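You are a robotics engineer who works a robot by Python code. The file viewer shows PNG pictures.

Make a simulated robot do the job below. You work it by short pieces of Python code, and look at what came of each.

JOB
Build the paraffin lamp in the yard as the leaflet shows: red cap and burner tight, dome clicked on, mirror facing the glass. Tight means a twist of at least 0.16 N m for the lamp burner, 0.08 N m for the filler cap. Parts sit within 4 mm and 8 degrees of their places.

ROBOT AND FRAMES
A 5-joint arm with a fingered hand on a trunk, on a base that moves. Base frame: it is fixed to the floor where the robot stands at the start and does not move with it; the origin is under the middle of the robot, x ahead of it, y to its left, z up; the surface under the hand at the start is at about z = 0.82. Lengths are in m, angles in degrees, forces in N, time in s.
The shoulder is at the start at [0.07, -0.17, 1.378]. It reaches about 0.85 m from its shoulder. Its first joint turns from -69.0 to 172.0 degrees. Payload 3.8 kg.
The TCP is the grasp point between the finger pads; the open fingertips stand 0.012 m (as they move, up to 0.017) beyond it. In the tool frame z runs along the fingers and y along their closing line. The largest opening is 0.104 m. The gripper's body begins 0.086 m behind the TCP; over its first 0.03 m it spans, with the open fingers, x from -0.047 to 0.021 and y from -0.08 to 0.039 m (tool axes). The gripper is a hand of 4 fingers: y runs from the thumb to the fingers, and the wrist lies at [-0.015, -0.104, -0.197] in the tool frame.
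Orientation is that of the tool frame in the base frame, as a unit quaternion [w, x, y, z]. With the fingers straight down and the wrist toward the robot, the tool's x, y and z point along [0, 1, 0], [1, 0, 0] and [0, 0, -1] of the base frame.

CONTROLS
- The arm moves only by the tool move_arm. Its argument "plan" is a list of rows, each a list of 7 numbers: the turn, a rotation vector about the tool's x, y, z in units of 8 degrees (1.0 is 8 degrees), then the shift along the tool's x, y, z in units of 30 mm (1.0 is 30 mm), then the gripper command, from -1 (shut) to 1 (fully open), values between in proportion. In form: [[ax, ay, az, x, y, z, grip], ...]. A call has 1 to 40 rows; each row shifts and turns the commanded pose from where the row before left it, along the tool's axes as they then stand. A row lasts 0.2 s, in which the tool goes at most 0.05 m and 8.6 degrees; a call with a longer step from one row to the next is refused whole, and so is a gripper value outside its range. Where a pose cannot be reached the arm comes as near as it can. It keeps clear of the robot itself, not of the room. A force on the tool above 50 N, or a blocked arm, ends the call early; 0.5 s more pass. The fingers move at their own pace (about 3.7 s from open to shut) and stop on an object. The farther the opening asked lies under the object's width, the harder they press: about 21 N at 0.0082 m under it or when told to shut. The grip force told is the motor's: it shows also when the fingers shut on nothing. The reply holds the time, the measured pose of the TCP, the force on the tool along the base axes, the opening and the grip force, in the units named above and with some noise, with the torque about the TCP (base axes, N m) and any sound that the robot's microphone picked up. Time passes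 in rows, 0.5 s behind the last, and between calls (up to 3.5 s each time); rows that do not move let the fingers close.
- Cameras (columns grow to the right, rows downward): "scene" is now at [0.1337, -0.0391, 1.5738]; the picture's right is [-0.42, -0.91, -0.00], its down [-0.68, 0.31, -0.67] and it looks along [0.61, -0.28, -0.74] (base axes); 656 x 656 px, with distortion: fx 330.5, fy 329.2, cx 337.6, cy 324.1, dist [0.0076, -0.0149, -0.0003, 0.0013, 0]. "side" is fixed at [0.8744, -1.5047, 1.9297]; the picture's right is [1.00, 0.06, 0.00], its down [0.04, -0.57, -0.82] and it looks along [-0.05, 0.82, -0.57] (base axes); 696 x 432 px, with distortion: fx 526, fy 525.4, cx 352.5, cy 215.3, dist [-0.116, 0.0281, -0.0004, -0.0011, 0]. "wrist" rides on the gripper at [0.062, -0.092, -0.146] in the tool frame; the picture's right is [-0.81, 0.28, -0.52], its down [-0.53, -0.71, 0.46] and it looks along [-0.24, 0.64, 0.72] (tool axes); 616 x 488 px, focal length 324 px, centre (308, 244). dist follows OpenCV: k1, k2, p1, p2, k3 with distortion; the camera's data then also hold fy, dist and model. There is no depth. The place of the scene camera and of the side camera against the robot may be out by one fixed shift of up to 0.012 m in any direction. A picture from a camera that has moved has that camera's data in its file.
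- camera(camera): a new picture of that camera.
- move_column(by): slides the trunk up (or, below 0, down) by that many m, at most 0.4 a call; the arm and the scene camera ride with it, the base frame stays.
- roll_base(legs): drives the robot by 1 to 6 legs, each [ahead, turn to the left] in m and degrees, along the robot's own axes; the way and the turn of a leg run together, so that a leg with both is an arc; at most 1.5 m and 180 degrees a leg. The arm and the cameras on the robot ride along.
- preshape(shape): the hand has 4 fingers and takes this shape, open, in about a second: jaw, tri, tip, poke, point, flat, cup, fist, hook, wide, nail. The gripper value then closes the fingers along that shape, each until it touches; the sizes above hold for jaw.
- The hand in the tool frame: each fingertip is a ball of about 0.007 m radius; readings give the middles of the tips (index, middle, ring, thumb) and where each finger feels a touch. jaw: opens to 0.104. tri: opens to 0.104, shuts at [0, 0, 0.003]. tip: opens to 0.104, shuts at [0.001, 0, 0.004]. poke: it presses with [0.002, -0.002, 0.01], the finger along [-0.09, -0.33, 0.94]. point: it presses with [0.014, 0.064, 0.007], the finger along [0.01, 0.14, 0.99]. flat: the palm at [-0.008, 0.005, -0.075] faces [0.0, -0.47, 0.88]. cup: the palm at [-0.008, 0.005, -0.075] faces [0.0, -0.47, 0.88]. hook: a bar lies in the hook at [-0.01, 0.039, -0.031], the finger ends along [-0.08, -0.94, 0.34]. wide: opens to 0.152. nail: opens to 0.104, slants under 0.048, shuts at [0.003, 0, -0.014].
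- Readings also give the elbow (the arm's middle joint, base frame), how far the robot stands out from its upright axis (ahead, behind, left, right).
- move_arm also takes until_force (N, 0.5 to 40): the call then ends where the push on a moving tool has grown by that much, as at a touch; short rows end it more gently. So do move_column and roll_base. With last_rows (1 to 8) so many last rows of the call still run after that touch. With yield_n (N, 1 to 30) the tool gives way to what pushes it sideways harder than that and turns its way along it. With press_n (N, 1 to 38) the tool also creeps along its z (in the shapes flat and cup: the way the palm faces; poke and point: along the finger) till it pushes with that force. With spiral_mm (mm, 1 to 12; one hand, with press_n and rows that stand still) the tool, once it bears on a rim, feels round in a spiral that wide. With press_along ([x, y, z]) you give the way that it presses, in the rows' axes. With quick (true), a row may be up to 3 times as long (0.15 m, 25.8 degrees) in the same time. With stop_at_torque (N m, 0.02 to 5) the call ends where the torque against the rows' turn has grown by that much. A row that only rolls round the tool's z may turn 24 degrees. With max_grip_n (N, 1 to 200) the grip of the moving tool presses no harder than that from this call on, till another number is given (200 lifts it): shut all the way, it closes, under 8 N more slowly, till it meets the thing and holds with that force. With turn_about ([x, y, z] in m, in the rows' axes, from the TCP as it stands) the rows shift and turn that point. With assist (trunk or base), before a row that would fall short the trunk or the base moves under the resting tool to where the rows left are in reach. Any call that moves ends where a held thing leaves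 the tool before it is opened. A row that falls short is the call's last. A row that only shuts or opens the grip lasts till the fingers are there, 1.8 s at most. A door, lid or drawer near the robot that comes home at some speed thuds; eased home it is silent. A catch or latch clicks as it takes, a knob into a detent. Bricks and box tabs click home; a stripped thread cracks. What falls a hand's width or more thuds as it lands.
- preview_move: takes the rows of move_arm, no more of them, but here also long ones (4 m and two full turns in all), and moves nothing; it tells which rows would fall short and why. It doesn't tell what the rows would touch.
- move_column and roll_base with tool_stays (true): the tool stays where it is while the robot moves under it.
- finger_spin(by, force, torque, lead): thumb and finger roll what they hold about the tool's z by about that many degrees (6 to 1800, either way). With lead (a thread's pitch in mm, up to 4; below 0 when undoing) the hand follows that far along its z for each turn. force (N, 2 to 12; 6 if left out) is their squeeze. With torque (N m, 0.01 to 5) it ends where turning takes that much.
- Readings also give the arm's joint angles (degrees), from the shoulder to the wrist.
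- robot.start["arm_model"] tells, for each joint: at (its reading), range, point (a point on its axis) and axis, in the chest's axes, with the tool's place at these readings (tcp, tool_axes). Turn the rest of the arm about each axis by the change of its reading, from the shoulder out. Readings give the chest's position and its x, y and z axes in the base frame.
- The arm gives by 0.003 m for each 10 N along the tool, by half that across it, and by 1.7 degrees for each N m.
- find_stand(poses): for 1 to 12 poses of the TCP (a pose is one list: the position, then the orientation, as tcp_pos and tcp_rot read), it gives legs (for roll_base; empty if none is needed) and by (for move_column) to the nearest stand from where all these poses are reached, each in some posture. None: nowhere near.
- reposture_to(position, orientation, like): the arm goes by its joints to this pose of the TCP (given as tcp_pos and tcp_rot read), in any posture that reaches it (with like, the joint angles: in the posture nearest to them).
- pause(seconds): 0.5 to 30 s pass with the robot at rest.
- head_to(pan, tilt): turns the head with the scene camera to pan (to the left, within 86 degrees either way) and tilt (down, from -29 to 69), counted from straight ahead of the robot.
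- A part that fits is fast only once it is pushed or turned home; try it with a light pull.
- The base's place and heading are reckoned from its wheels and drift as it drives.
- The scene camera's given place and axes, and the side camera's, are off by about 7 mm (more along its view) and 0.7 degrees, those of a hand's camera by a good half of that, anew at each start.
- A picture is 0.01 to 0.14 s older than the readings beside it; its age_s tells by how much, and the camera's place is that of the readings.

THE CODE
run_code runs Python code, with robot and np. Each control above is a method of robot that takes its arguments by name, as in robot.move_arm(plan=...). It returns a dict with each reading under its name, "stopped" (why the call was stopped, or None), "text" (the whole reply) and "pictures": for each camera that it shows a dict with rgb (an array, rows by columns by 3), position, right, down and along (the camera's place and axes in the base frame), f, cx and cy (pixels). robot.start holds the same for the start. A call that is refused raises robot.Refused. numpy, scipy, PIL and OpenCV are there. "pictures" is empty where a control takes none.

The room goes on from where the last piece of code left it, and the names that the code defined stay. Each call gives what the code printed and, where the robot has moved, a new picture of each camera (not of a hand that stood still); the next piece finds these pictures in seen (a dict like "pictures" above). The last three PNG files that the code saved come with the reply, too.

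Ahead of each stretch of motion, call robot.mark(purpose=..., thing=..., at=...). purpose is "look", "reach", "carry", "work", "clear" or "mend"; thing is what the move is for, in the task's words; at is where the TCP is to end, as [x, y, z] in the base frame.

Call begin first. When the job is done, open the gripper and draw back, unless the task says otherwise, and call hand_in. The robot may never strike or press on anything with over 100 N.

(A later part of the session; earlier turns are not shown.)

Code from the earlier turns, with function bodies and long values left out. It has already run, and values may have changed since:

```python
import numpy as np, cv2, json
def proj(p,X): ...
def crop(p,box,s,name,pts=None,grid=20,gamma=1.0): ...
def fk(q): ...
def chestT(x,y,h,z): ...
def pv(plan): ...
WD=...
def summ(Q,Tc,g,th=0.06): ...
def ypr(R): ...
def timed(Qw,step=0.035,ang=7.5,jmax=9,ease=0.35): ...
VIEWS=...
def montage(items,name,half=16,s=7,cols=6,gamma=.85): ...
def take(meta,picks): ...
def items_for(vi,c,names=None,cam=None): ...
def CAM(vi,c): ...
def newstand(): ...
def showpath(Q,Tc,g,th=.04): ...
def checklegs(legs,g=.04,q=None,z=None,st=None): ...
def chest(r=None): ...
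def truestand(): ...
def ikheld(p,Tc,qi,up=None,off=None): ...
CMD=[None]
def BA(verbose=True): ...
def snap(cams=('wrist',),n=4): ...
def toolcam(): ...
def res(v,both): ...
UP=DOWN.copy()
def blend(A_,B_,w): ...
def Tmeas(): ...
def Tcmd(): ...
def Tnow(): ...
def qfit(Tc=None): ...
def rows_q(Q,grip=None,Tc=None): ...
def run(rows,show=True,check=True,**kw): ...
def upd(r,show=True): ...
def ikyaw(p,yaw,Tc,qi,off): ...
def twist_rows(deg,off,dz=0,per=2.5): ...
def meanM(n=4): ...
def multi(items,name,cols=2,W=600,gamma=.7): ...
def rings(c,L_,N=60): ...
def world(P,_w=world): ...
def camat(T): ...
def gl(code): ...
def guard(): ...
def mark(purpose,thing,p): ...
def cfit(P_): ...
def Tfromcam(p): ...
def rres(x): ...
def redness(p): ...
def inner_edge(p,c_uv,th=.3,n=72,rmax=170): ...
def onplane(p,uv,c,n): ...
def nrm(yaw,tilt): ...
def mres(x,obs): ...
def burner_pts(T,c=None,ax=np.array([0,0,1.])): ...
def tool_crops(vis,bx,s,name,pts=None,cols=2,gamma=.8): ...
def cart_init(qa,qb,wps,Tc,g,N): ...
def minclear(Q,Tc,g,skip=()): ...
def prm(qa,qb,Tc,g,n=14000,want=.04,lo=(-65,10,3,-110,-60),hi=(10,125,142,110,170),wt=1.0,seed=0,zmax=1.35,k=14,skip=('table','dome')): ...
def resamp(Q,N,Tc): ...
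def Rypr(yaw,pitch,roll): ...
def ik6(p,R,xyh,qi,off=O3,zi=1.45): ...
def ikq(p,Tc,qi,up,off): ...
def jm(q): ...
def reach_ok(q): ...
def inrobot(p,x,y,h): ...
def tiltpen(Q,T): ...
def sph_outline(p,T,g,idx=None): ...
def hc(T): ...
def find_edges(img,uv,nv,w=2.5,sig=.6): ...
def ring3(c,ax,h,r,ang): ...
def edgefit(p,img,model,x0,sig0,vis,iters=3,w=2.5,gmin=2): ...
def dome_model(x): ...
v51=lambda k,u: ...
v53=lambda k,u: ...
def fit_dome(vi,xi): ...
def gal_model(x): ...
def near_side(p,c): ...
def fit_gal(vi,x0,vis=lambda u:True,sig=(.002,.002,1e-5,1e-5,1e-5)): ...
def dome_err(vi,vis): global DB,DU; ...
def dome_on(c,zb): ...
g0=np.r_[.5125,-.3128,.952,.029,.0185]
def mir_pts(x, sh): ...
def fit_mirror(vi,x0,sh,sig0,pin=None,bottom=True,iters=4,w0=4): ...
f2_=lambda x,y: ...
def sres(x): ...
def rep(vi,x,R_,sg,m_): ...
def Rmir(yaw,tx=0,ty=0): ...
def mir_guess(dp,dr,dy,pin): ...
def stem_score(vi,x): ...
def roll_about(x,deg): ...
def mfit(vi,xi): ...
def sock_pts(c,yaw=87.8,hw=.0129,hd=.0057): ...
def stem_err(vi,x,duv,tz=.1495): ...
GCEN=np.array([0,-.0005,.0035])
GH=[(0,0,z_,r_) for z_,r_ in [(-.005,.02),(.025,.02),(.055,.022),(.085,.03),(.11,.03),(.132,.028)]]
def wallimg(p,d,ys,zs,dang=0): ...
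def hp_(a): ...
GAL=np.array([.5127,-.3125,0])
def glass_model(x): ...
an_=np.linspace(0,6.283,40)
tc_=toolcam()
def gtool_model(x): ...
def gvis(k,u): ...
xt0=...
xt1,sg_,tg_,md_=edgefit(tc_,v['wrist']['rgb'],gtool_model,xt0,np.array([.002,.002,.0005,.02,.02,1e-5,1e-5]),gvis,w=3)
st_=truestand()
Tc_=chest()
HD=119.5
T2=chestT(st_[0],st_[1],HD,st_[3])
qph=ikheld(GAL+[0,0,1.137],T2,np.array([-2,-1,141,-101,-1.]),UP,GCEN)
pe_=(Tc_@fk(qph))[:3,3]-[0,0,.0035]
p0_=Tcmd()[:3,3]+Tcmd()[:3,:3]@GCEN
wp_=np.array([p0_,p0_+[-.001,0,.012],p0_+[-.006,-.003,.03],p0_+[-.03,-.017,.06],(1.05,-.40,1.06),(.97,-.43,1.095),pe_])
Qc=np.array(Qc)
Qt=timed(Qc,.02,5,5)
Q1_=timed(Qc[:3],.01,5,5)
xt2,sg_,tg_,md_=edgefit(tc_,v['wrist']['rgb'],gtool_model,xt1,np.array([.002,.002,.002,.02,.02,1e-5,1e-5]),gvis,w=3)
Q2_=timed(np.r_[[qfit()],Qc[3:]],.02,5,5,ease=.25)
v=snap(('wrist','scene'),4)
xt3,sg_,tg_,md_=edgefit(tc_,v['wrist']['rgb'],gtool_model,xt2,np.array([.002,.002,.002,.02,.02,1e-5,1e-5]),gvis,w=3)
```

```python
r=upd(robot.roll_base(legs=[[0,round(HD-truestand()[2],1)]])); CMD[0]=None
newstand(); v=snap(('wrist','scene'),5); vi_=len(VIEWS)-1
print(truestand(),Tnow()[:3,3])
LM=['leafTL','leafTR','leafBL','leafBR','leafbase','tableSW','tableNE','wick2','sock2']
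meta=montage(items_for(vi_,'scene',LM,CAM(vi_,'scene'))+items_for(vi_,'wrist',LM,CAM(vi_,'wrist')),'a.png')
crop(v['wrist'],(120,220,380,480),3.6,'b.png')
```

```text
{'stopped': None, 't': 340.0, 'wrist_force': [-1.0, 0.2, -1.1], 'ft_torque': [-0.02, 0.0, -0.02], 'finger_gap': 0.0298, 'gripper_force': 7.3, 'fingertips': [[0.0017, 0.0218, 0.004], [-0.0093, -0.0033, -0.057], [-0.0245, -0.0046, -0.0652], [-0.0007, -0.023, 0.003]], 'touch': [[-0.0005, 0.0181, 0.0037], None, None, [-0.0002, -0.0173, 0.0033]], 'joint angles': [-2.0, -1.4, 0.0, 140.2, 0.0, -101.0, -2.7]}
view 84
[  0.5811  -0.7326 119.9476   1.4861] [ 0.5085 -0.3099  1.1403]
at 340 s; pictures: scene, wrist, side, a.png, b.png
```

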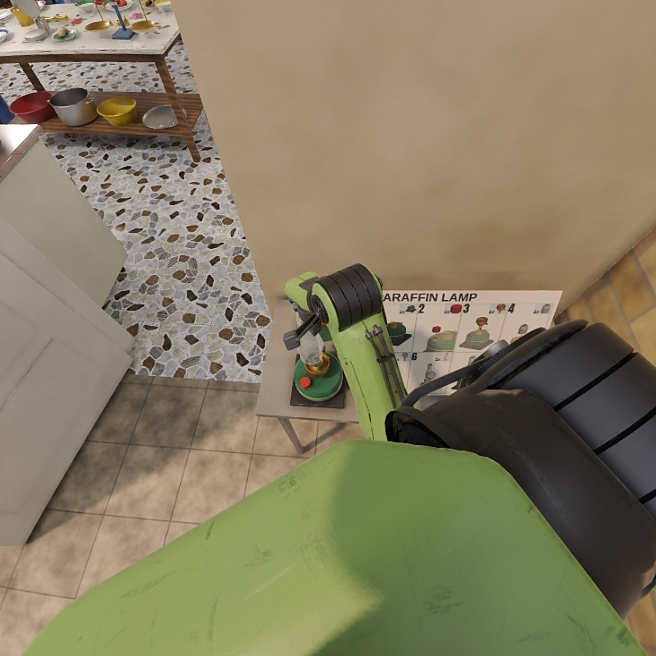

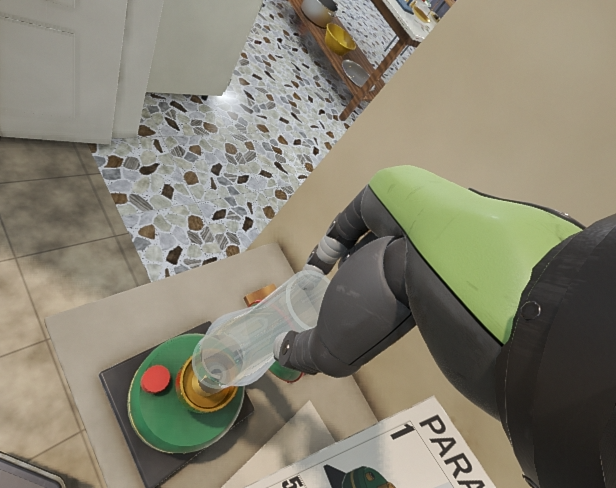

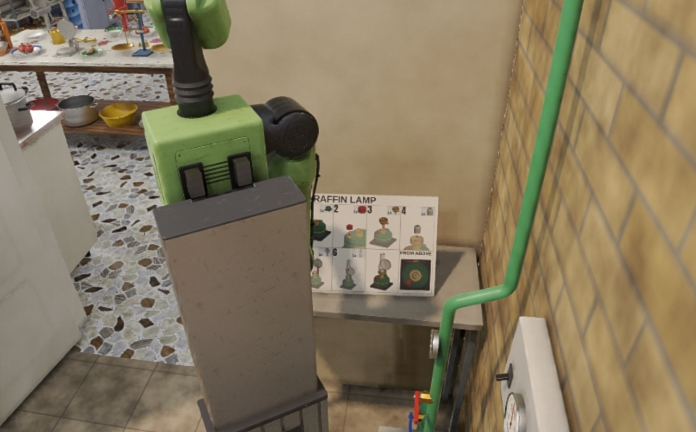

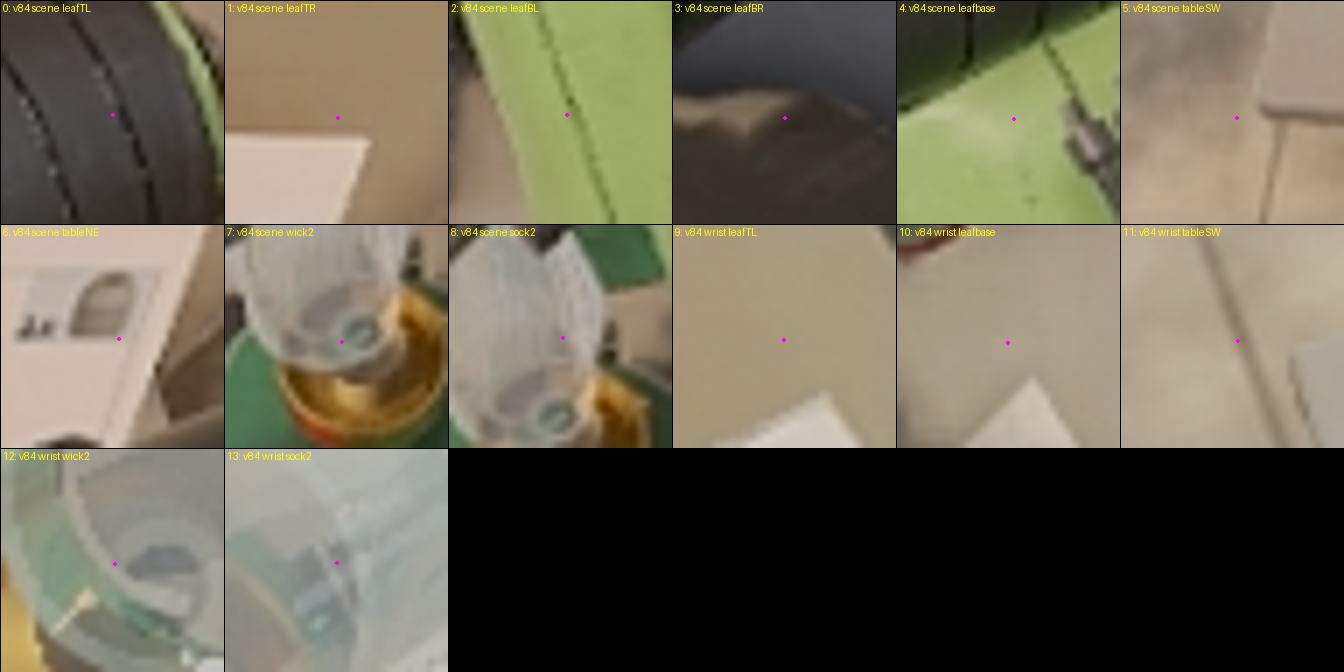

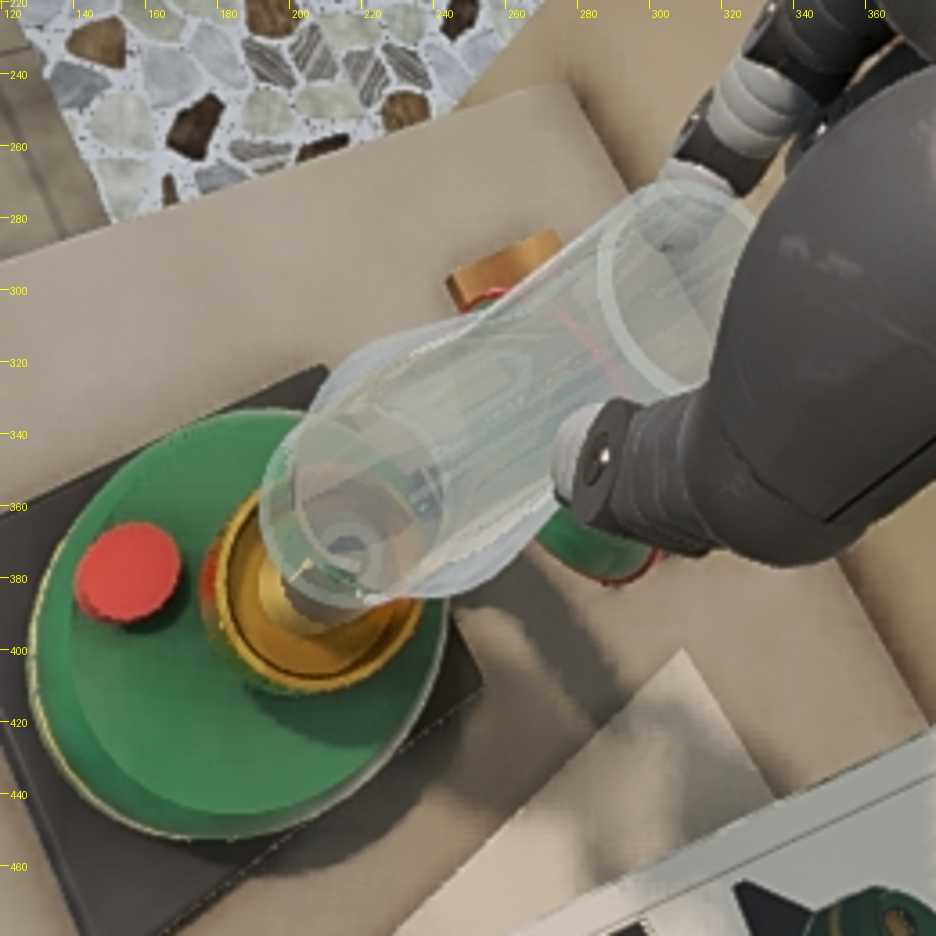

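```python
take(meta,{1:(373,141),5:(1258,107),9:(827,393),10:(1032,376),11:(1290,350)})
BA([]); print(truestand(),Tnow()[:3,3],ypr(Tnow()))
p_=CAM(vi_,'wrist')
gf,sg_,tg_g,md_=fit_gal(vi_,g0,lambda u:(np.hypot(u[0]-219,u[1]-361)>31)); print('gal',gf,sg_*1000,md_)
def gvis2(k,u):
    if k==0: return 292<u[0]<326 and u[1]<285
    if k==1: return u[0]<308 and u[1]>285
    return (u[0]<203 and u[1]>338) or (u[1]>380 and u[0]<222)
xt4,sg_,tg_,md_=edgefit(tc_,v['wrist']['rgb'],gtool_model,np.array([0.001,0,-.013,-.015,.008,.0154,.0249]),np.array([.003,.003,.003,.03,.03,1e-5,1e-5]),gvis2,w=2.5); print(xt4,sg_*1000,md_)
crop(v['wrist'],(160,240,360,440),5,'a.png',pts=np.concatenate([proj(tc_,ring3(*m,an_)) for m in gtool_model(xt4)]+[proj(p_,ring3(*m,an_)) for m in gal_model(gf)]))
def gbot(x):
    ax=np.array([x[3],x[4],1.]); ax/=np.linalg.norm(ax); return np.array(x[:3])+ax*.1655,-ax
Tcam_=Tfromcam(p_); gb_,gu_=gbot(xt4); print('bottom tool',gb_,'map',Tcam_[:3,:3]@gb_+Tcam_[:3,3],'axis',Tcam_[:3,:3]@gu_)
ps_=CAM(vi_,'scene'); top_=Tcam_[:3,:3]@xt4[:3]+Tcam_[:3,3]
crop(ps_,(280,300,360,400),10,'b.png',pts=np.concatenate([proj(ps_,ring3(top_,Tcam_[:3,:3]@gu_,-d,r_,an_)) for d,r_ in((0,.018),(.1655,.0249))]+[proj(ps_,ring3(*gal_model(gf)[0],an_))]))
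```

```text
wrist [ 3.7 -1.2 -6.7] [ 0.31 -0.    0.27] +- [0.5 0.5 0.6] [0.05 0.05 0.05]
odo 7 [-17.9   0.2] 1.99 +- [1.5 1.1 1.8]
cost 141.1 rms 0.4 []
[  0.5815  -0.7341 120.9066   1.4861] [ 0.5019 -0.3126  1.1403] [122.9   0.2  -0.2]
gal [ 0.5126 -0.3139  0.952   0.029   0.0185] [0.1052 0.0916 0.01   0.0102 0.01  ] 0.21964151188573708
[-0.0002 -0.0002 -0.0142  0.0025  0.0111  0.0154  0.0249] [0.1566 0.3552 0.5382 0.8091 1.4742 0.01   0.01  ] 0.08828895268325149
bottom tool [0.0002 0.0016 0.1513] map [ 0.5013 -0.3109  0.9889] axis [ 0.0068 -0.0119  0.9999]
at 340 s; pictures: a.png, b.png
```

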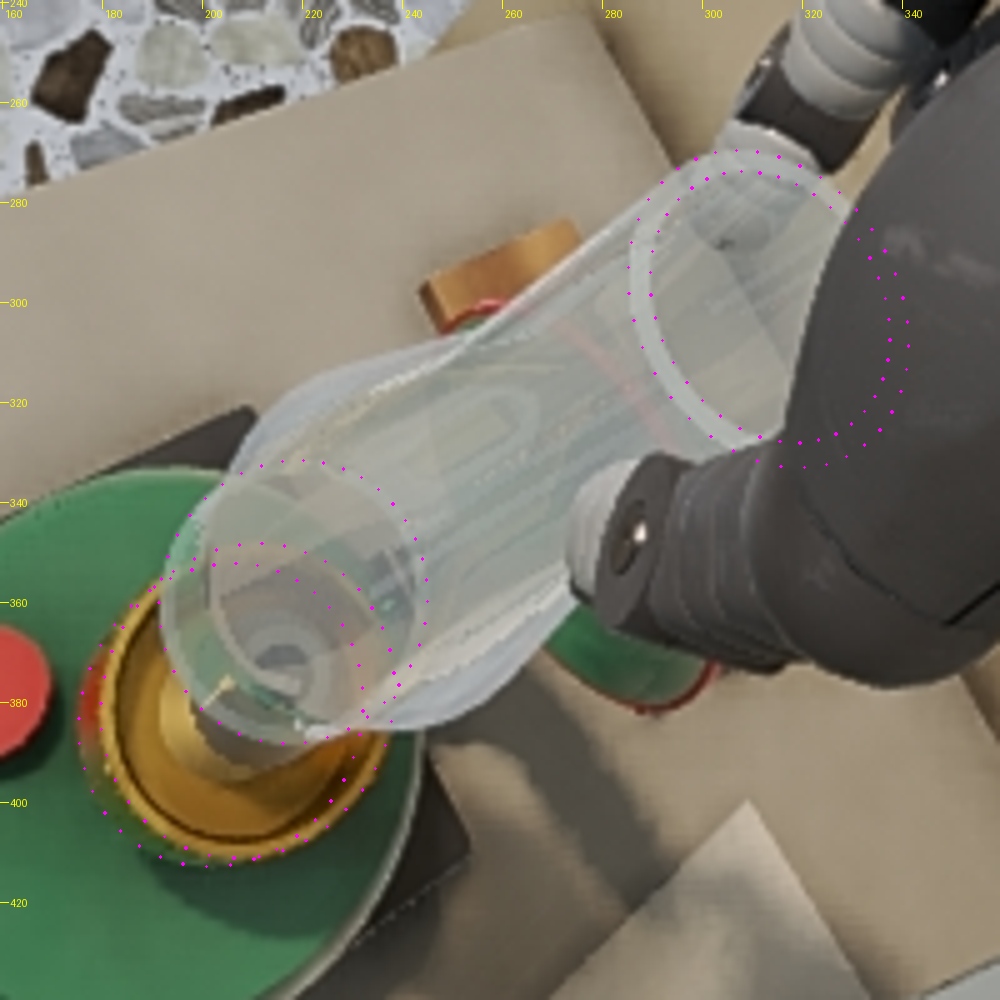

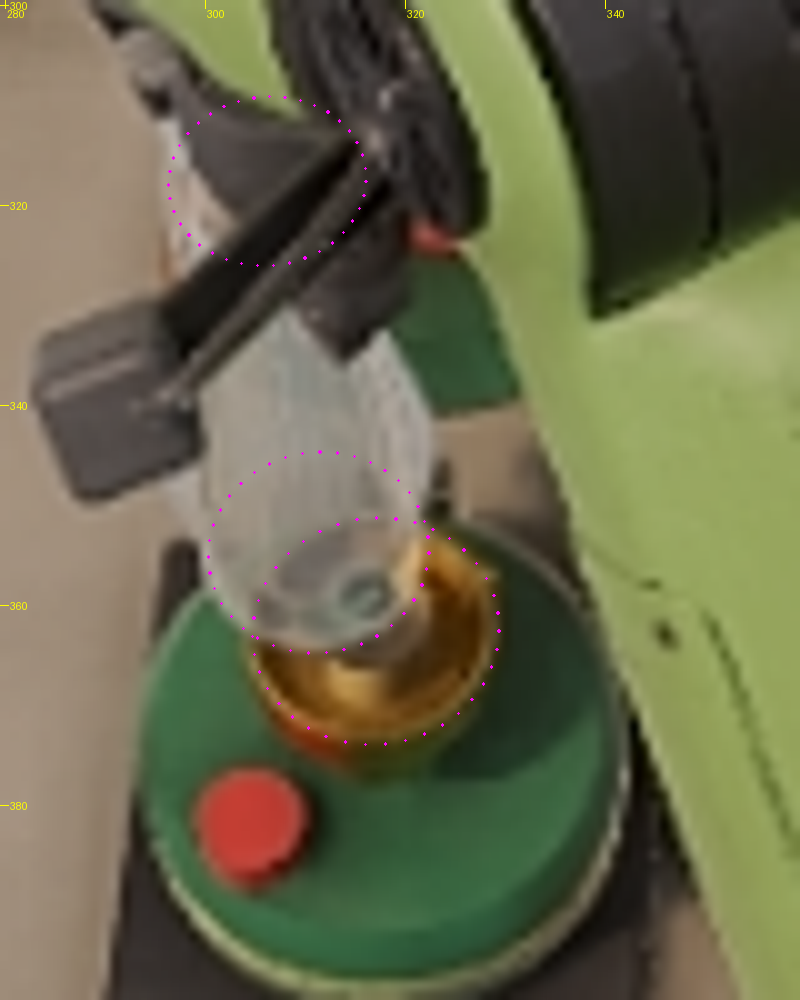

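```python
CMD[0]=None; Tc_=chest()
GB,GU=gbot(xt4); GU=(GU+UP)/np.linalg.norm(GU+UP)
GAL=np.array([.5126,-.3134,0])
Q_=[qfit()]
for w_ in(GAL+[-.003,.001,.981],GAL+[0,0,.970],GAL+[0,0,.957]): Q_.append(ikheld(w_,Tc_,Q_[-1],GU,GB))
Qt=timed(np.array(Q_),.008,3,3); print(len(Qt),summ(Qt,Tc_,.036,.05),Qt[-1])
r=run(rows_q(Qt,-1))
def glass_state(x0,gal0=g0,n=5):
    v=snap(('wrist','scene'),n); vi=len(VIEWS)-1; p=CAM(vi,'wrist')
    x,sg,tg,md=edgefit(tc_,v['wrist']['rgb'],gtool_model,x0,np.array([.002,.002,.002,.02,.02,1e-5,1e-5]),gvis2,w=2); print(x,md)
    T=Tfromcam(p); b,u=gbot(x); print('bottom map',T[:3,:3]@b+T[:3,3],'top',T[:3,:3]@x[:3]+T[:3,3],'axis',T[:3,:3]@u)
    crop(v['wrist'],(170,310,270,410),9,'a.png',pts=np.concatenate([proj(tc_,ring3(*m,an_)) for m in gtool_model(x)]+[proj(p,ring3(*m,an_)) for m in gal_model(gal0)]))
    crop(v['wrist'],(170,310,270,410),9,'b.png')
    ps=CAM(vi,'scene'); top=T[:3,:3]@x[:3]+T[:3,3]
    crop(ps,(285,320,355,390),12,'c.png',pts=np.concatenate([proj(ps,ring3(top,T[:3,:3]@u,-d,r_,an_)) for d,r_ in((0,.018),(.1655,.0249))]+[proj(ps,ring3(*gal_model(gal0)[0],an_))]))
    return x,T
g1_=np.r_[GAL[:2],g0[2:]]
xt5,T5_=glass_state(xt4,g1_)
```

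```text
8 {'tank': (-0.017, 7, 29), 'mirror': (0.028, 0, 28)} [ -7.2572   0.5302 137.4792 -93.5439   0.7753]
{'stopped': None, 't': 341.9, 'wrist_force': [-0.1, -0.6, -0.8], 'ft_torque': [0.01, 0.0, 0.01], 'finger_gap': 0.0288, 'gripper_force': 8.2, 'fingertips': [[0.0005, 0.0222, 0.0044], [-0.0093, -0.0033, -0.057], [-0.0245, -0.0046, -0.0652], [0.0008, -0.023, 0.0027]], 'touch': [[-0.0006, 0.0166, 0.0039], None, None, [0.0013, -0.0185, 0.0038]], 'joint angles': [-7.4, 0.6, 0.0, 137.3, 0.0, -93.1, 0.8], "joints allow a turn about the tool's z of": [0.0, 0.0]}
   map tcp [ 0.515  -0.3142  1.1074] [120.3  -0.2  -0.1] err [ 1.9 -0.2 -0.9]
view 85
[-0.0001 -0.0003 -0.0141 -0.0034  0.0107  0.0154  0.0249] 0.09950618759084426
bottom map [ 0.5153 -0.3129  0.956 ] top [ 0.5151 -0.3143  1.1215] axis [-0.001  -0.0083  1.    ]
at 342 s; pictures: scene, wrist, side, a.png, b.png, c.png
```

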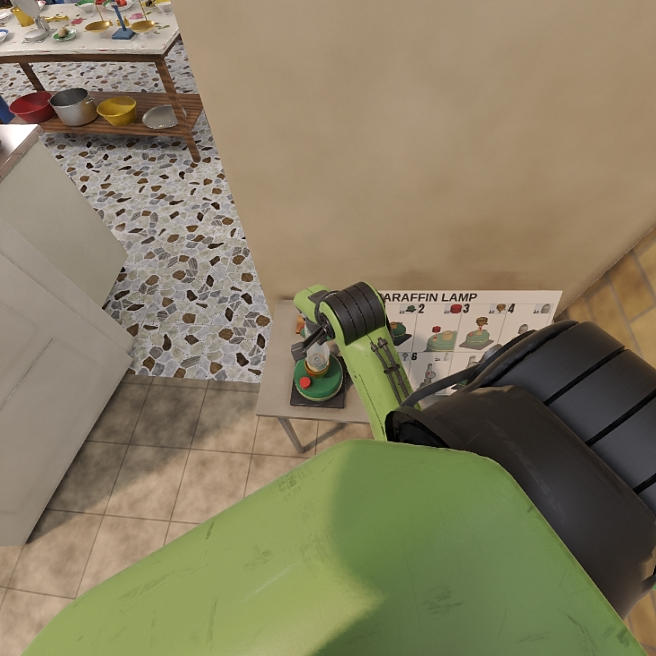

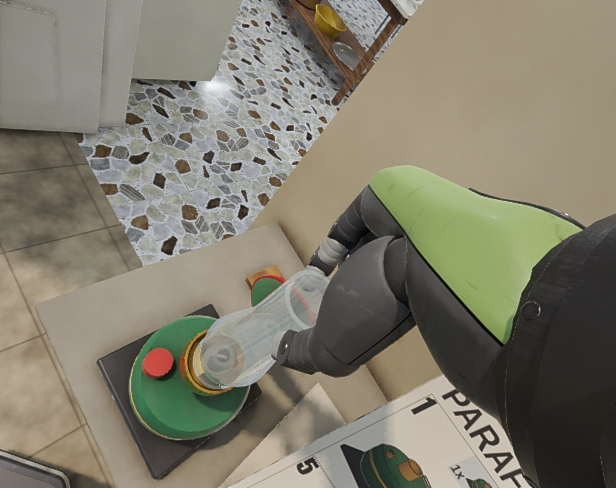

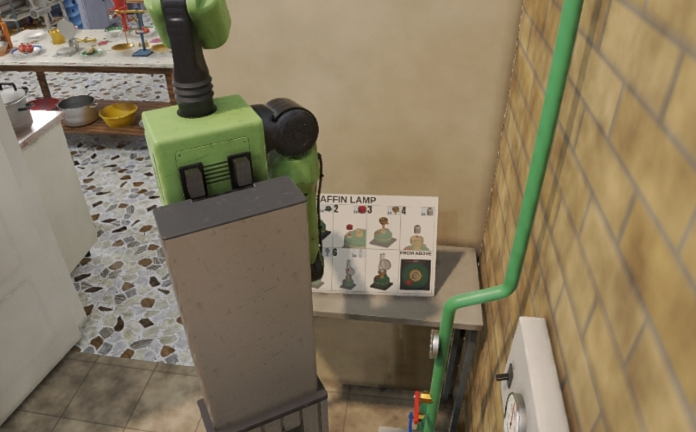

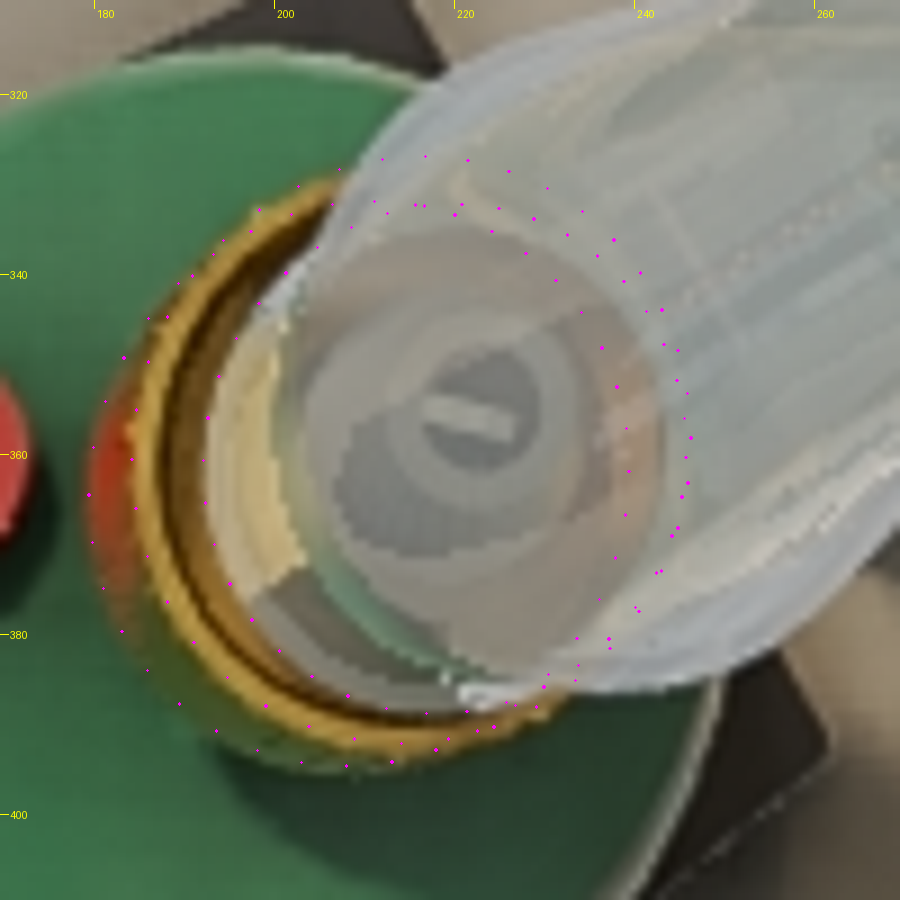

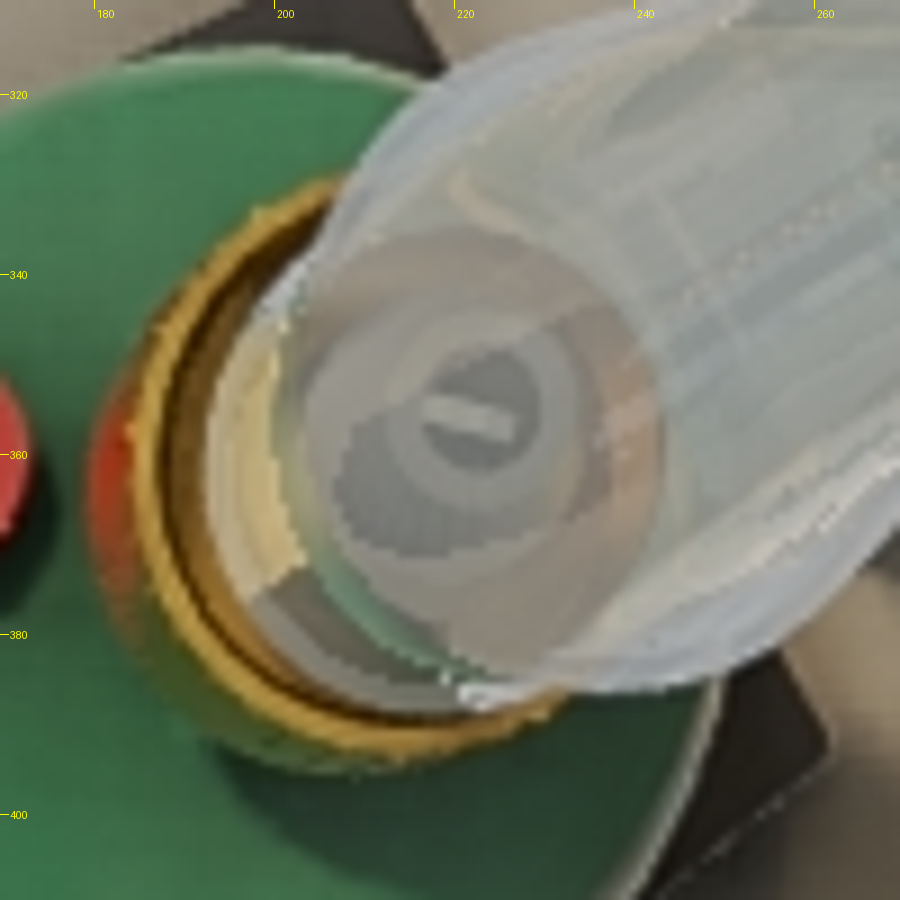

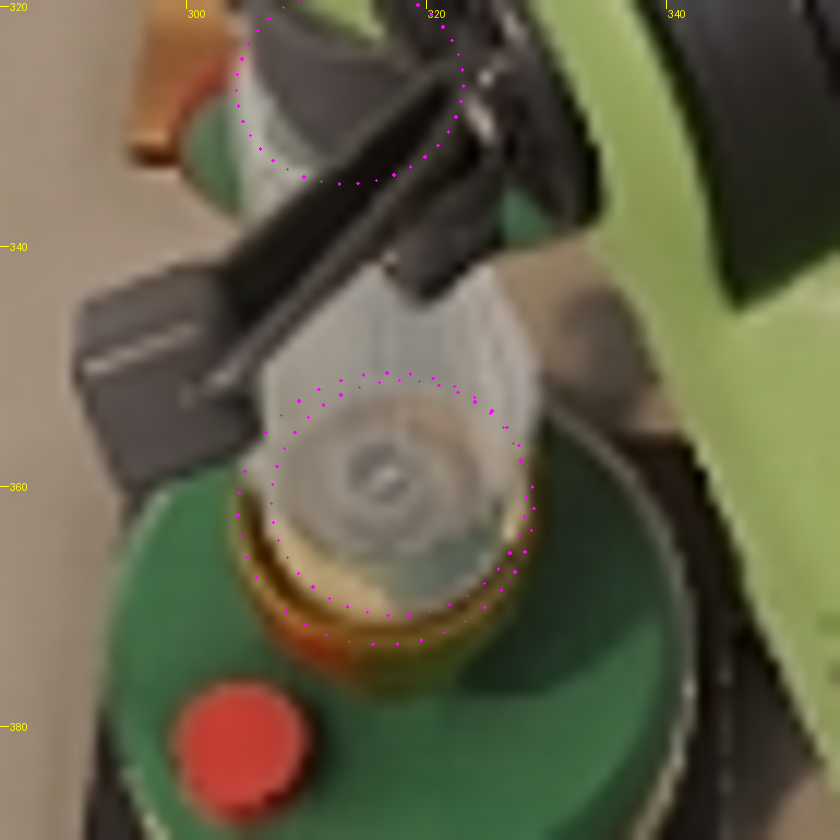

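```python
gf5,sg_,tg_g,md_=fit_gal(85,g1_,lambda u:(np.hypot(u[0]-219,u[1]-360)>30.5 and not(u[0]>207 and u[1]<385))); print('gal',gf5,sg_*1000,md_)
p_=CAM(85,'wrist')
def gi_model(x):
    c=np.r_[x[:2],0]; ax=np.array([0,0,1.]); return [(c,ax,x[2],x[3]),(c,ax,x[2],x[4])]
gi,sg_,tg_,md_=edgefit(p_,p_['rgb'],gi_model,np.r_[gf5[:3],.029,.0263],np.array([.002,.002,1e-5,.0005,.001]),lambda k,u:(u[0]<205 and u[1]<385) or (u[1]>385 and u[0]<(228 if k==0 else 215)),w=1.3); print(gi,sg_*1000,md_)
b5_=T5_[:3,:3]@gbot(xt5)[0]+T5_[:3,3]; print('offset',(b5_[:2]-gi[:2])*1000,(b5_[:2]-gf5[:2])*1000)
print('cmd bottom',Tcmd()[:3,:3]@gbot(xt5)[0]+Tcmd()[:3,3])
```

```text
gal [ 0.5131 -0.3139  0.952   0.029   0.0185] [0.1004 0.0763 0.01   0.01   0.01  ] 0.11110874012494186
[ 0.5134 -0.3134  0.952   0.0293  0.0271] [0.0706 0.1449 0.01   0.1161 0.1265] 0.10104875974123582
offset [1.9102 0.4996] [2.1697 1.0067]
cmd bottom [ 0.514  -0.313   0.9566]
at 342 s; pictures: none, as the robot has not moved
```

```python
GB,GU=gbot(xt5); GU=(GU+UP)/np.linalg.norm(GU+UP)
bc_=Tcmd()[:3,:3]@GB+Tcmd()[:3,3]; tg_=bc_+[-.0022,-.0007,0]
Q_=[qfit()]
for z_ in(.9555,.953,.950,.947,.944,.942,.9405,.939,.9375,.936,.9345): Q_.append(ikheld(np.r_[tg_[:2],z_],chest(),Q_[-1],GU,GB))
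r=run(rows_q(np.array(Q_),-1),until_force=2.5)
xt6,T6_=glass_state(xt5,gf5)
```

```text
{'stopped': "stopped in row 11: the force on the tool changed by as much as was asked; the commanded pose now lies on the row's line, as far along as the tool got", 't': 344.7, 'wrist_force': [0.7, 0.0, 0.3], 'ft_torque': [-0.01, 0.04, 0.01], 'finger_gap': 0.0294, 'gripper_force': 7.7, 'fingertips': [[0.0015, 0.0224, 0.0033], [-0.0093, -0.0033, -0.057], [-0.0245, -0.0046, -0.0652], [-0.0002, -0.0228, 0.0025]], 'touch': [[-0.0001, 0.0183, 0.0035], None, None, [0.0015, -0.0178, 0.0027]], 'joint angles': [-9.1, 0.1, 0.0, 134.6, 0.0, -88.8, 0.3], "joints allow a turn about the tool's z of": [0.0, 0.0]}
   map tcp [ 0.5113 -0.3144  1.0891] [120.6  -0.3   0. ] err [-0.5  0.2  3.2]
view 86
[-0.      0.0002 -0.0141 -0.0048  0.0052  0.0154  0.0249] 0.1223947563130419
bottom map [ 0.5118 -0.3138  0.9378] top [ 0.5111 -0.3141  1.1033] axis [-0.004  -0.0021  1.    ]
at 345 s; pictures: scene, wrist, side, a.png, b.png, c.png
```

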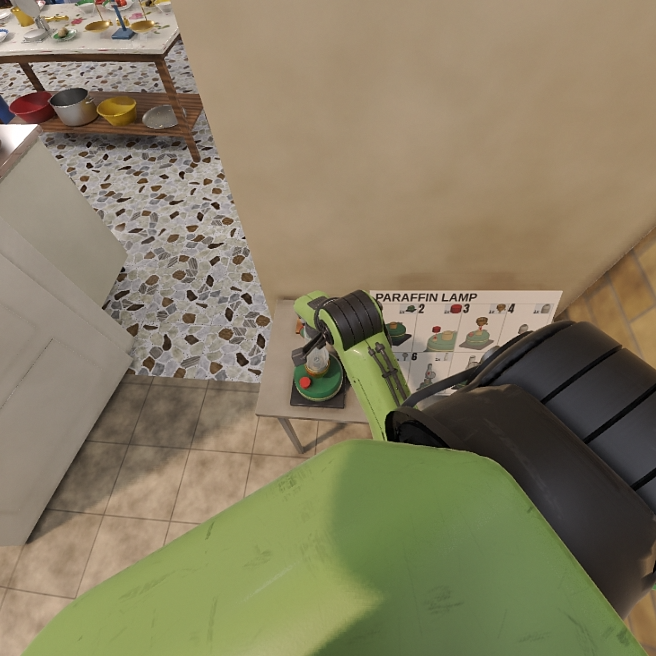

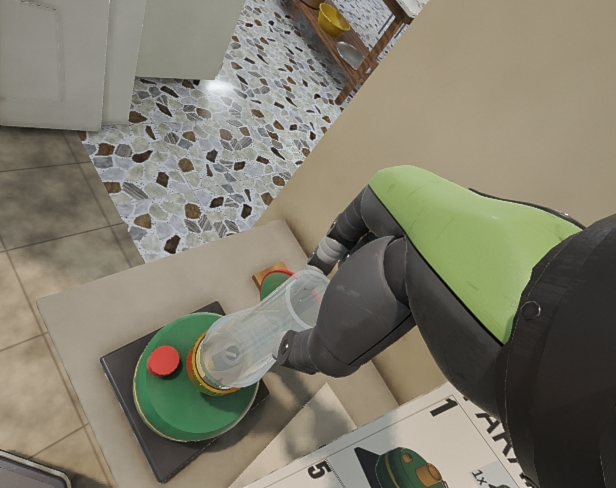

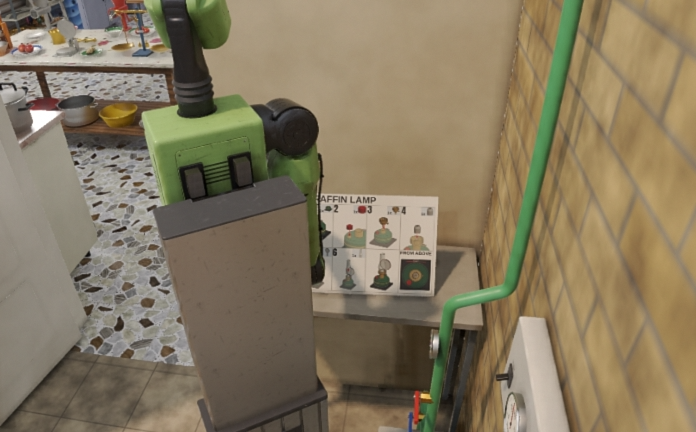

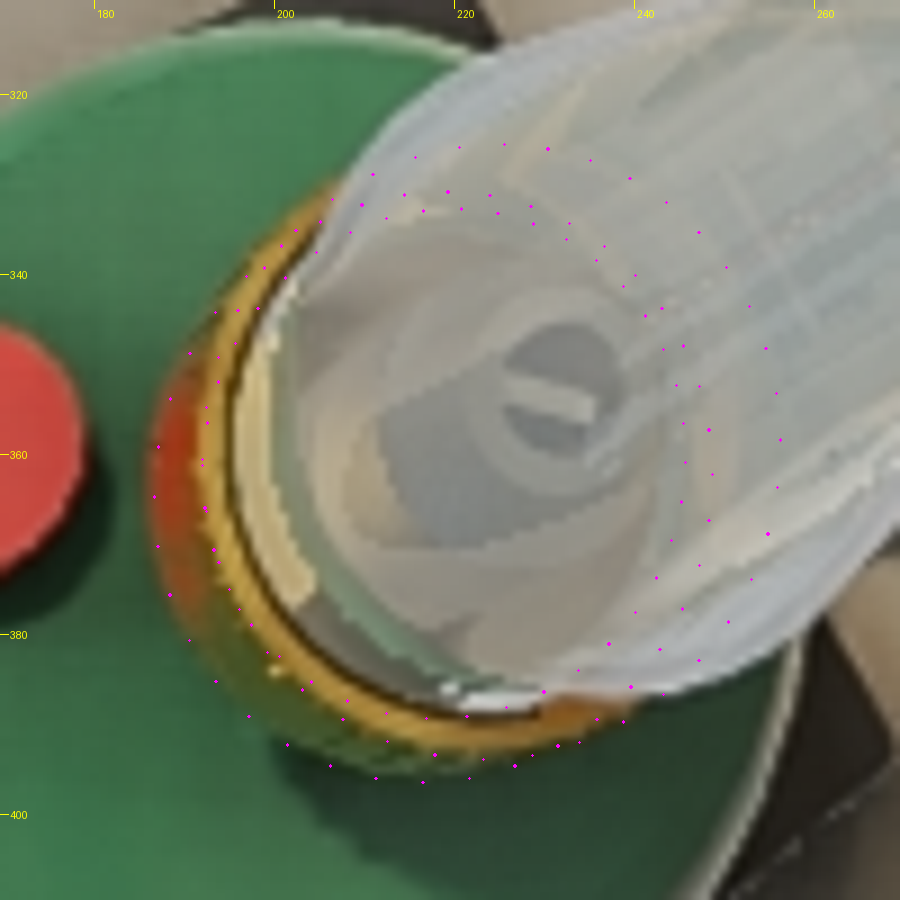

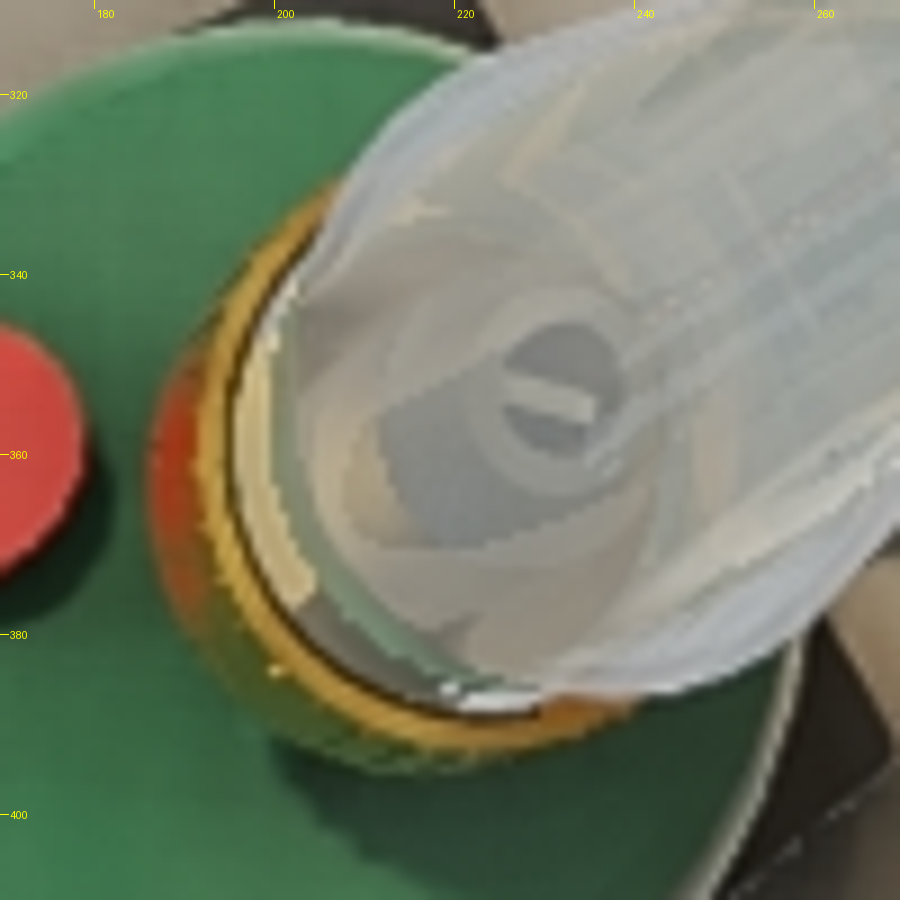

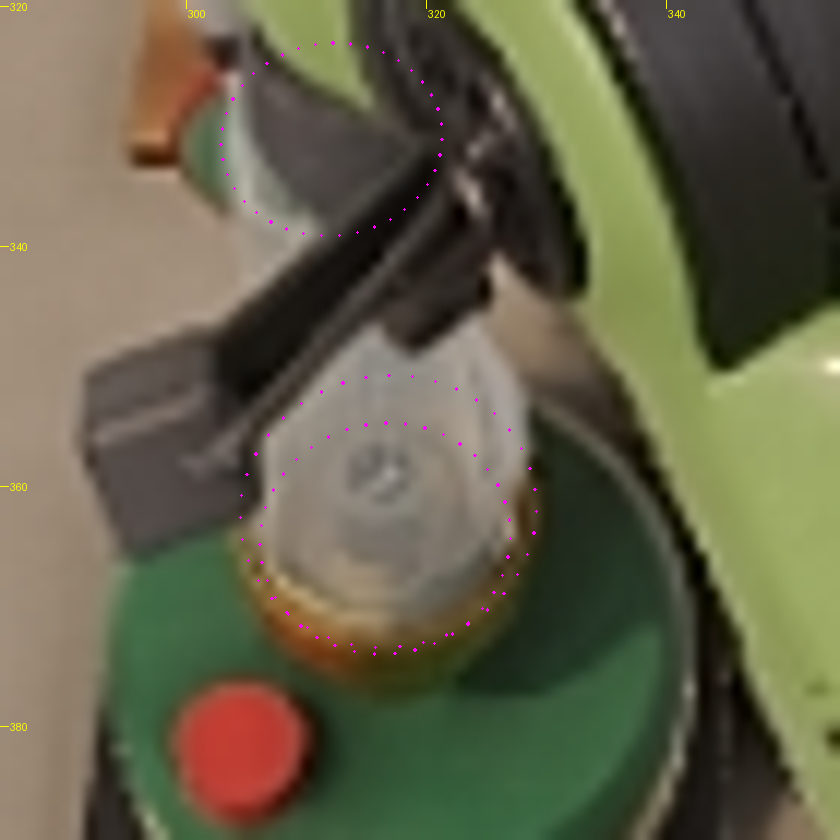

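```python
mark('work','glass chimney',Tnow()[:3,3])
r=run([[0,0,0,0,0,0,-1]]*5,check=False,press_n=3.5)
xt7,T7_=glass_state(xt6,gf5)
HELD=[]; Tc_=chest()
for pt_ in([.66,-.37,1.15],[.66,-.35,1.16],[.64,-.36,1.15]):
    for pit in(0,-8):
        try:
            q_=ikheld(np.array(pt_),Tc_,np.array([-10,20,141,-101,30.]),Rypr(0,pit,0)[2],GCEN); showpath([q_],Tc_,.056,.08); print(reach_ok(q_))
        except Exception as e: print(e)
for q_ in([-8,20,141,-101,0],[-12,22,141,-105,0],[-8,24,141,-108,10]):
    q_=np.array(q_,float); showpath([q_],Tc_,.056,.08); print(reach_ok(q_))
```

```text
{'stopped': None, 't': 346.0, 'wrist_force': [0.4, 0.5, 1.7], 'mean force': [0.57, 0.15, 2.35], 'ft_torque': [-0.01, 0.01, -0.03], 'finger_gap': 0.0294, 'gripper_force': 7.6, 'fingertips': [[0.0015, 0.0224, 0.0033], [-0.0093, -0.0033, -0.057], [-0.0245, -0.0046, -0.0652], [-0.0002, -0.0228, 0.0025]], 'touch': [[0.0001, 0.0186, 0.0044], None, None, [0.0013, -0.0178, 0.0028]], 'joint angles': [-9.2, 0.1, 0.0, 134.5, 0.0, -88.5, 0.2], "joints allow a turn about the tool's z of": [0.0, 0.0]}
   map tcp [ 0.5122 -0.3149  1.0875] [120.7  -0.1  -0. ] err [ 0.9 -0.5 -1.6]
view 87
[ 0.0001 -0.0001 -0.0151 -0.0086  0.0063  0.0154  0.0249] 0.11187006276684046
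bottom map [ 0.5131 -0.3136  0.9371] top [ 0.5121 -0.3149  1.1026] axis [-0.0059 -0.008   1.    ]
IK miss [ -2.5  45.6 -41.8   1.5  30.9  -2.4]
[ -13.   25.  143. -114.   57.] [ 0.658 -0.323  1.112] [72.5 -8.6 -2.2] {'leaf': (0.078, 7)}
{'legs': None, 'by': None}
IK miss [ -8.9  36.1 -46.8  -6.6  10.4  -0.4]
[ -13.   23.  143. -114.   54.] [ 0.651 -0.333  1.107] [ 74.9 -10.4  -2.6] {}
{'legs': None, 'by': None}
IK miss [ -4.3  42.3 -39.1  -1.   22.5  -1.3]
[ -11.   27.  143. -114.   55.] [ 0.656 -0.307  1.124] [74.2 -6.1 -2. ] {'leaf': (0.071, 8)}
{'legs': None, 'by': None}
IK miss [-10.   33.  -44.7  -8.1   1.5  -0.2]
[ -11.   25.  143. -114.   53.] [ 0.65  -0.316  1.119] [76.2 -7.9 -2.4] {'leaf': (0.075, 7)}
{'legs': None, 'by': None}
IK miss [ -5.7  40.9 -32.8  -1.6  31.2  -2.5]
[  -9.   22.  143. -114.   47.] [ 0.634 -0.318  1.121] [80.8 -8.8 -1.9] {'leaf': (0.077, 7)}
{'legs': None, 'by': None}
IK miss [ -9.9  31.2 -38.3  -6.3   9.3  -0.3]
[ -10.   20.  143. -114.   44.] [ 0.63  -0.328  1.115] [ 82.6 -10.4  -2.1] {}
{'legs': None, 'by': None}
[  -8.   20.  141. -101.    0.] [ 0.623 -0.28   1.127] [121.9  -5.2 -19.8] {'leaf': (0.057, 8)}
{'legs': [[0.0, -90.0], [-0.075, 0.0], [0.0, 30.0]], 'by': 0.0}
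[ -12.   22.  141. -105.    0.] [ 0.656 -0.307  1.107] [120.5 -12.9 -21.5] {'leaf': (0.064, 8)}
{'legs': [[0.0, -90.0], [-0.075, 0.0], [0.0, 30.0]], 'by': 0.0}
[  -8.   24.  141. -108.   10.] [ 0.653 -0.289  1.126] [111.7  -8.7 -19.4] {'leaf': (0.056, 8)}
{'legs': None, 'by': None}
at 346 s; pictures: scene, wrist, side, a.png, b.png, c.png
```

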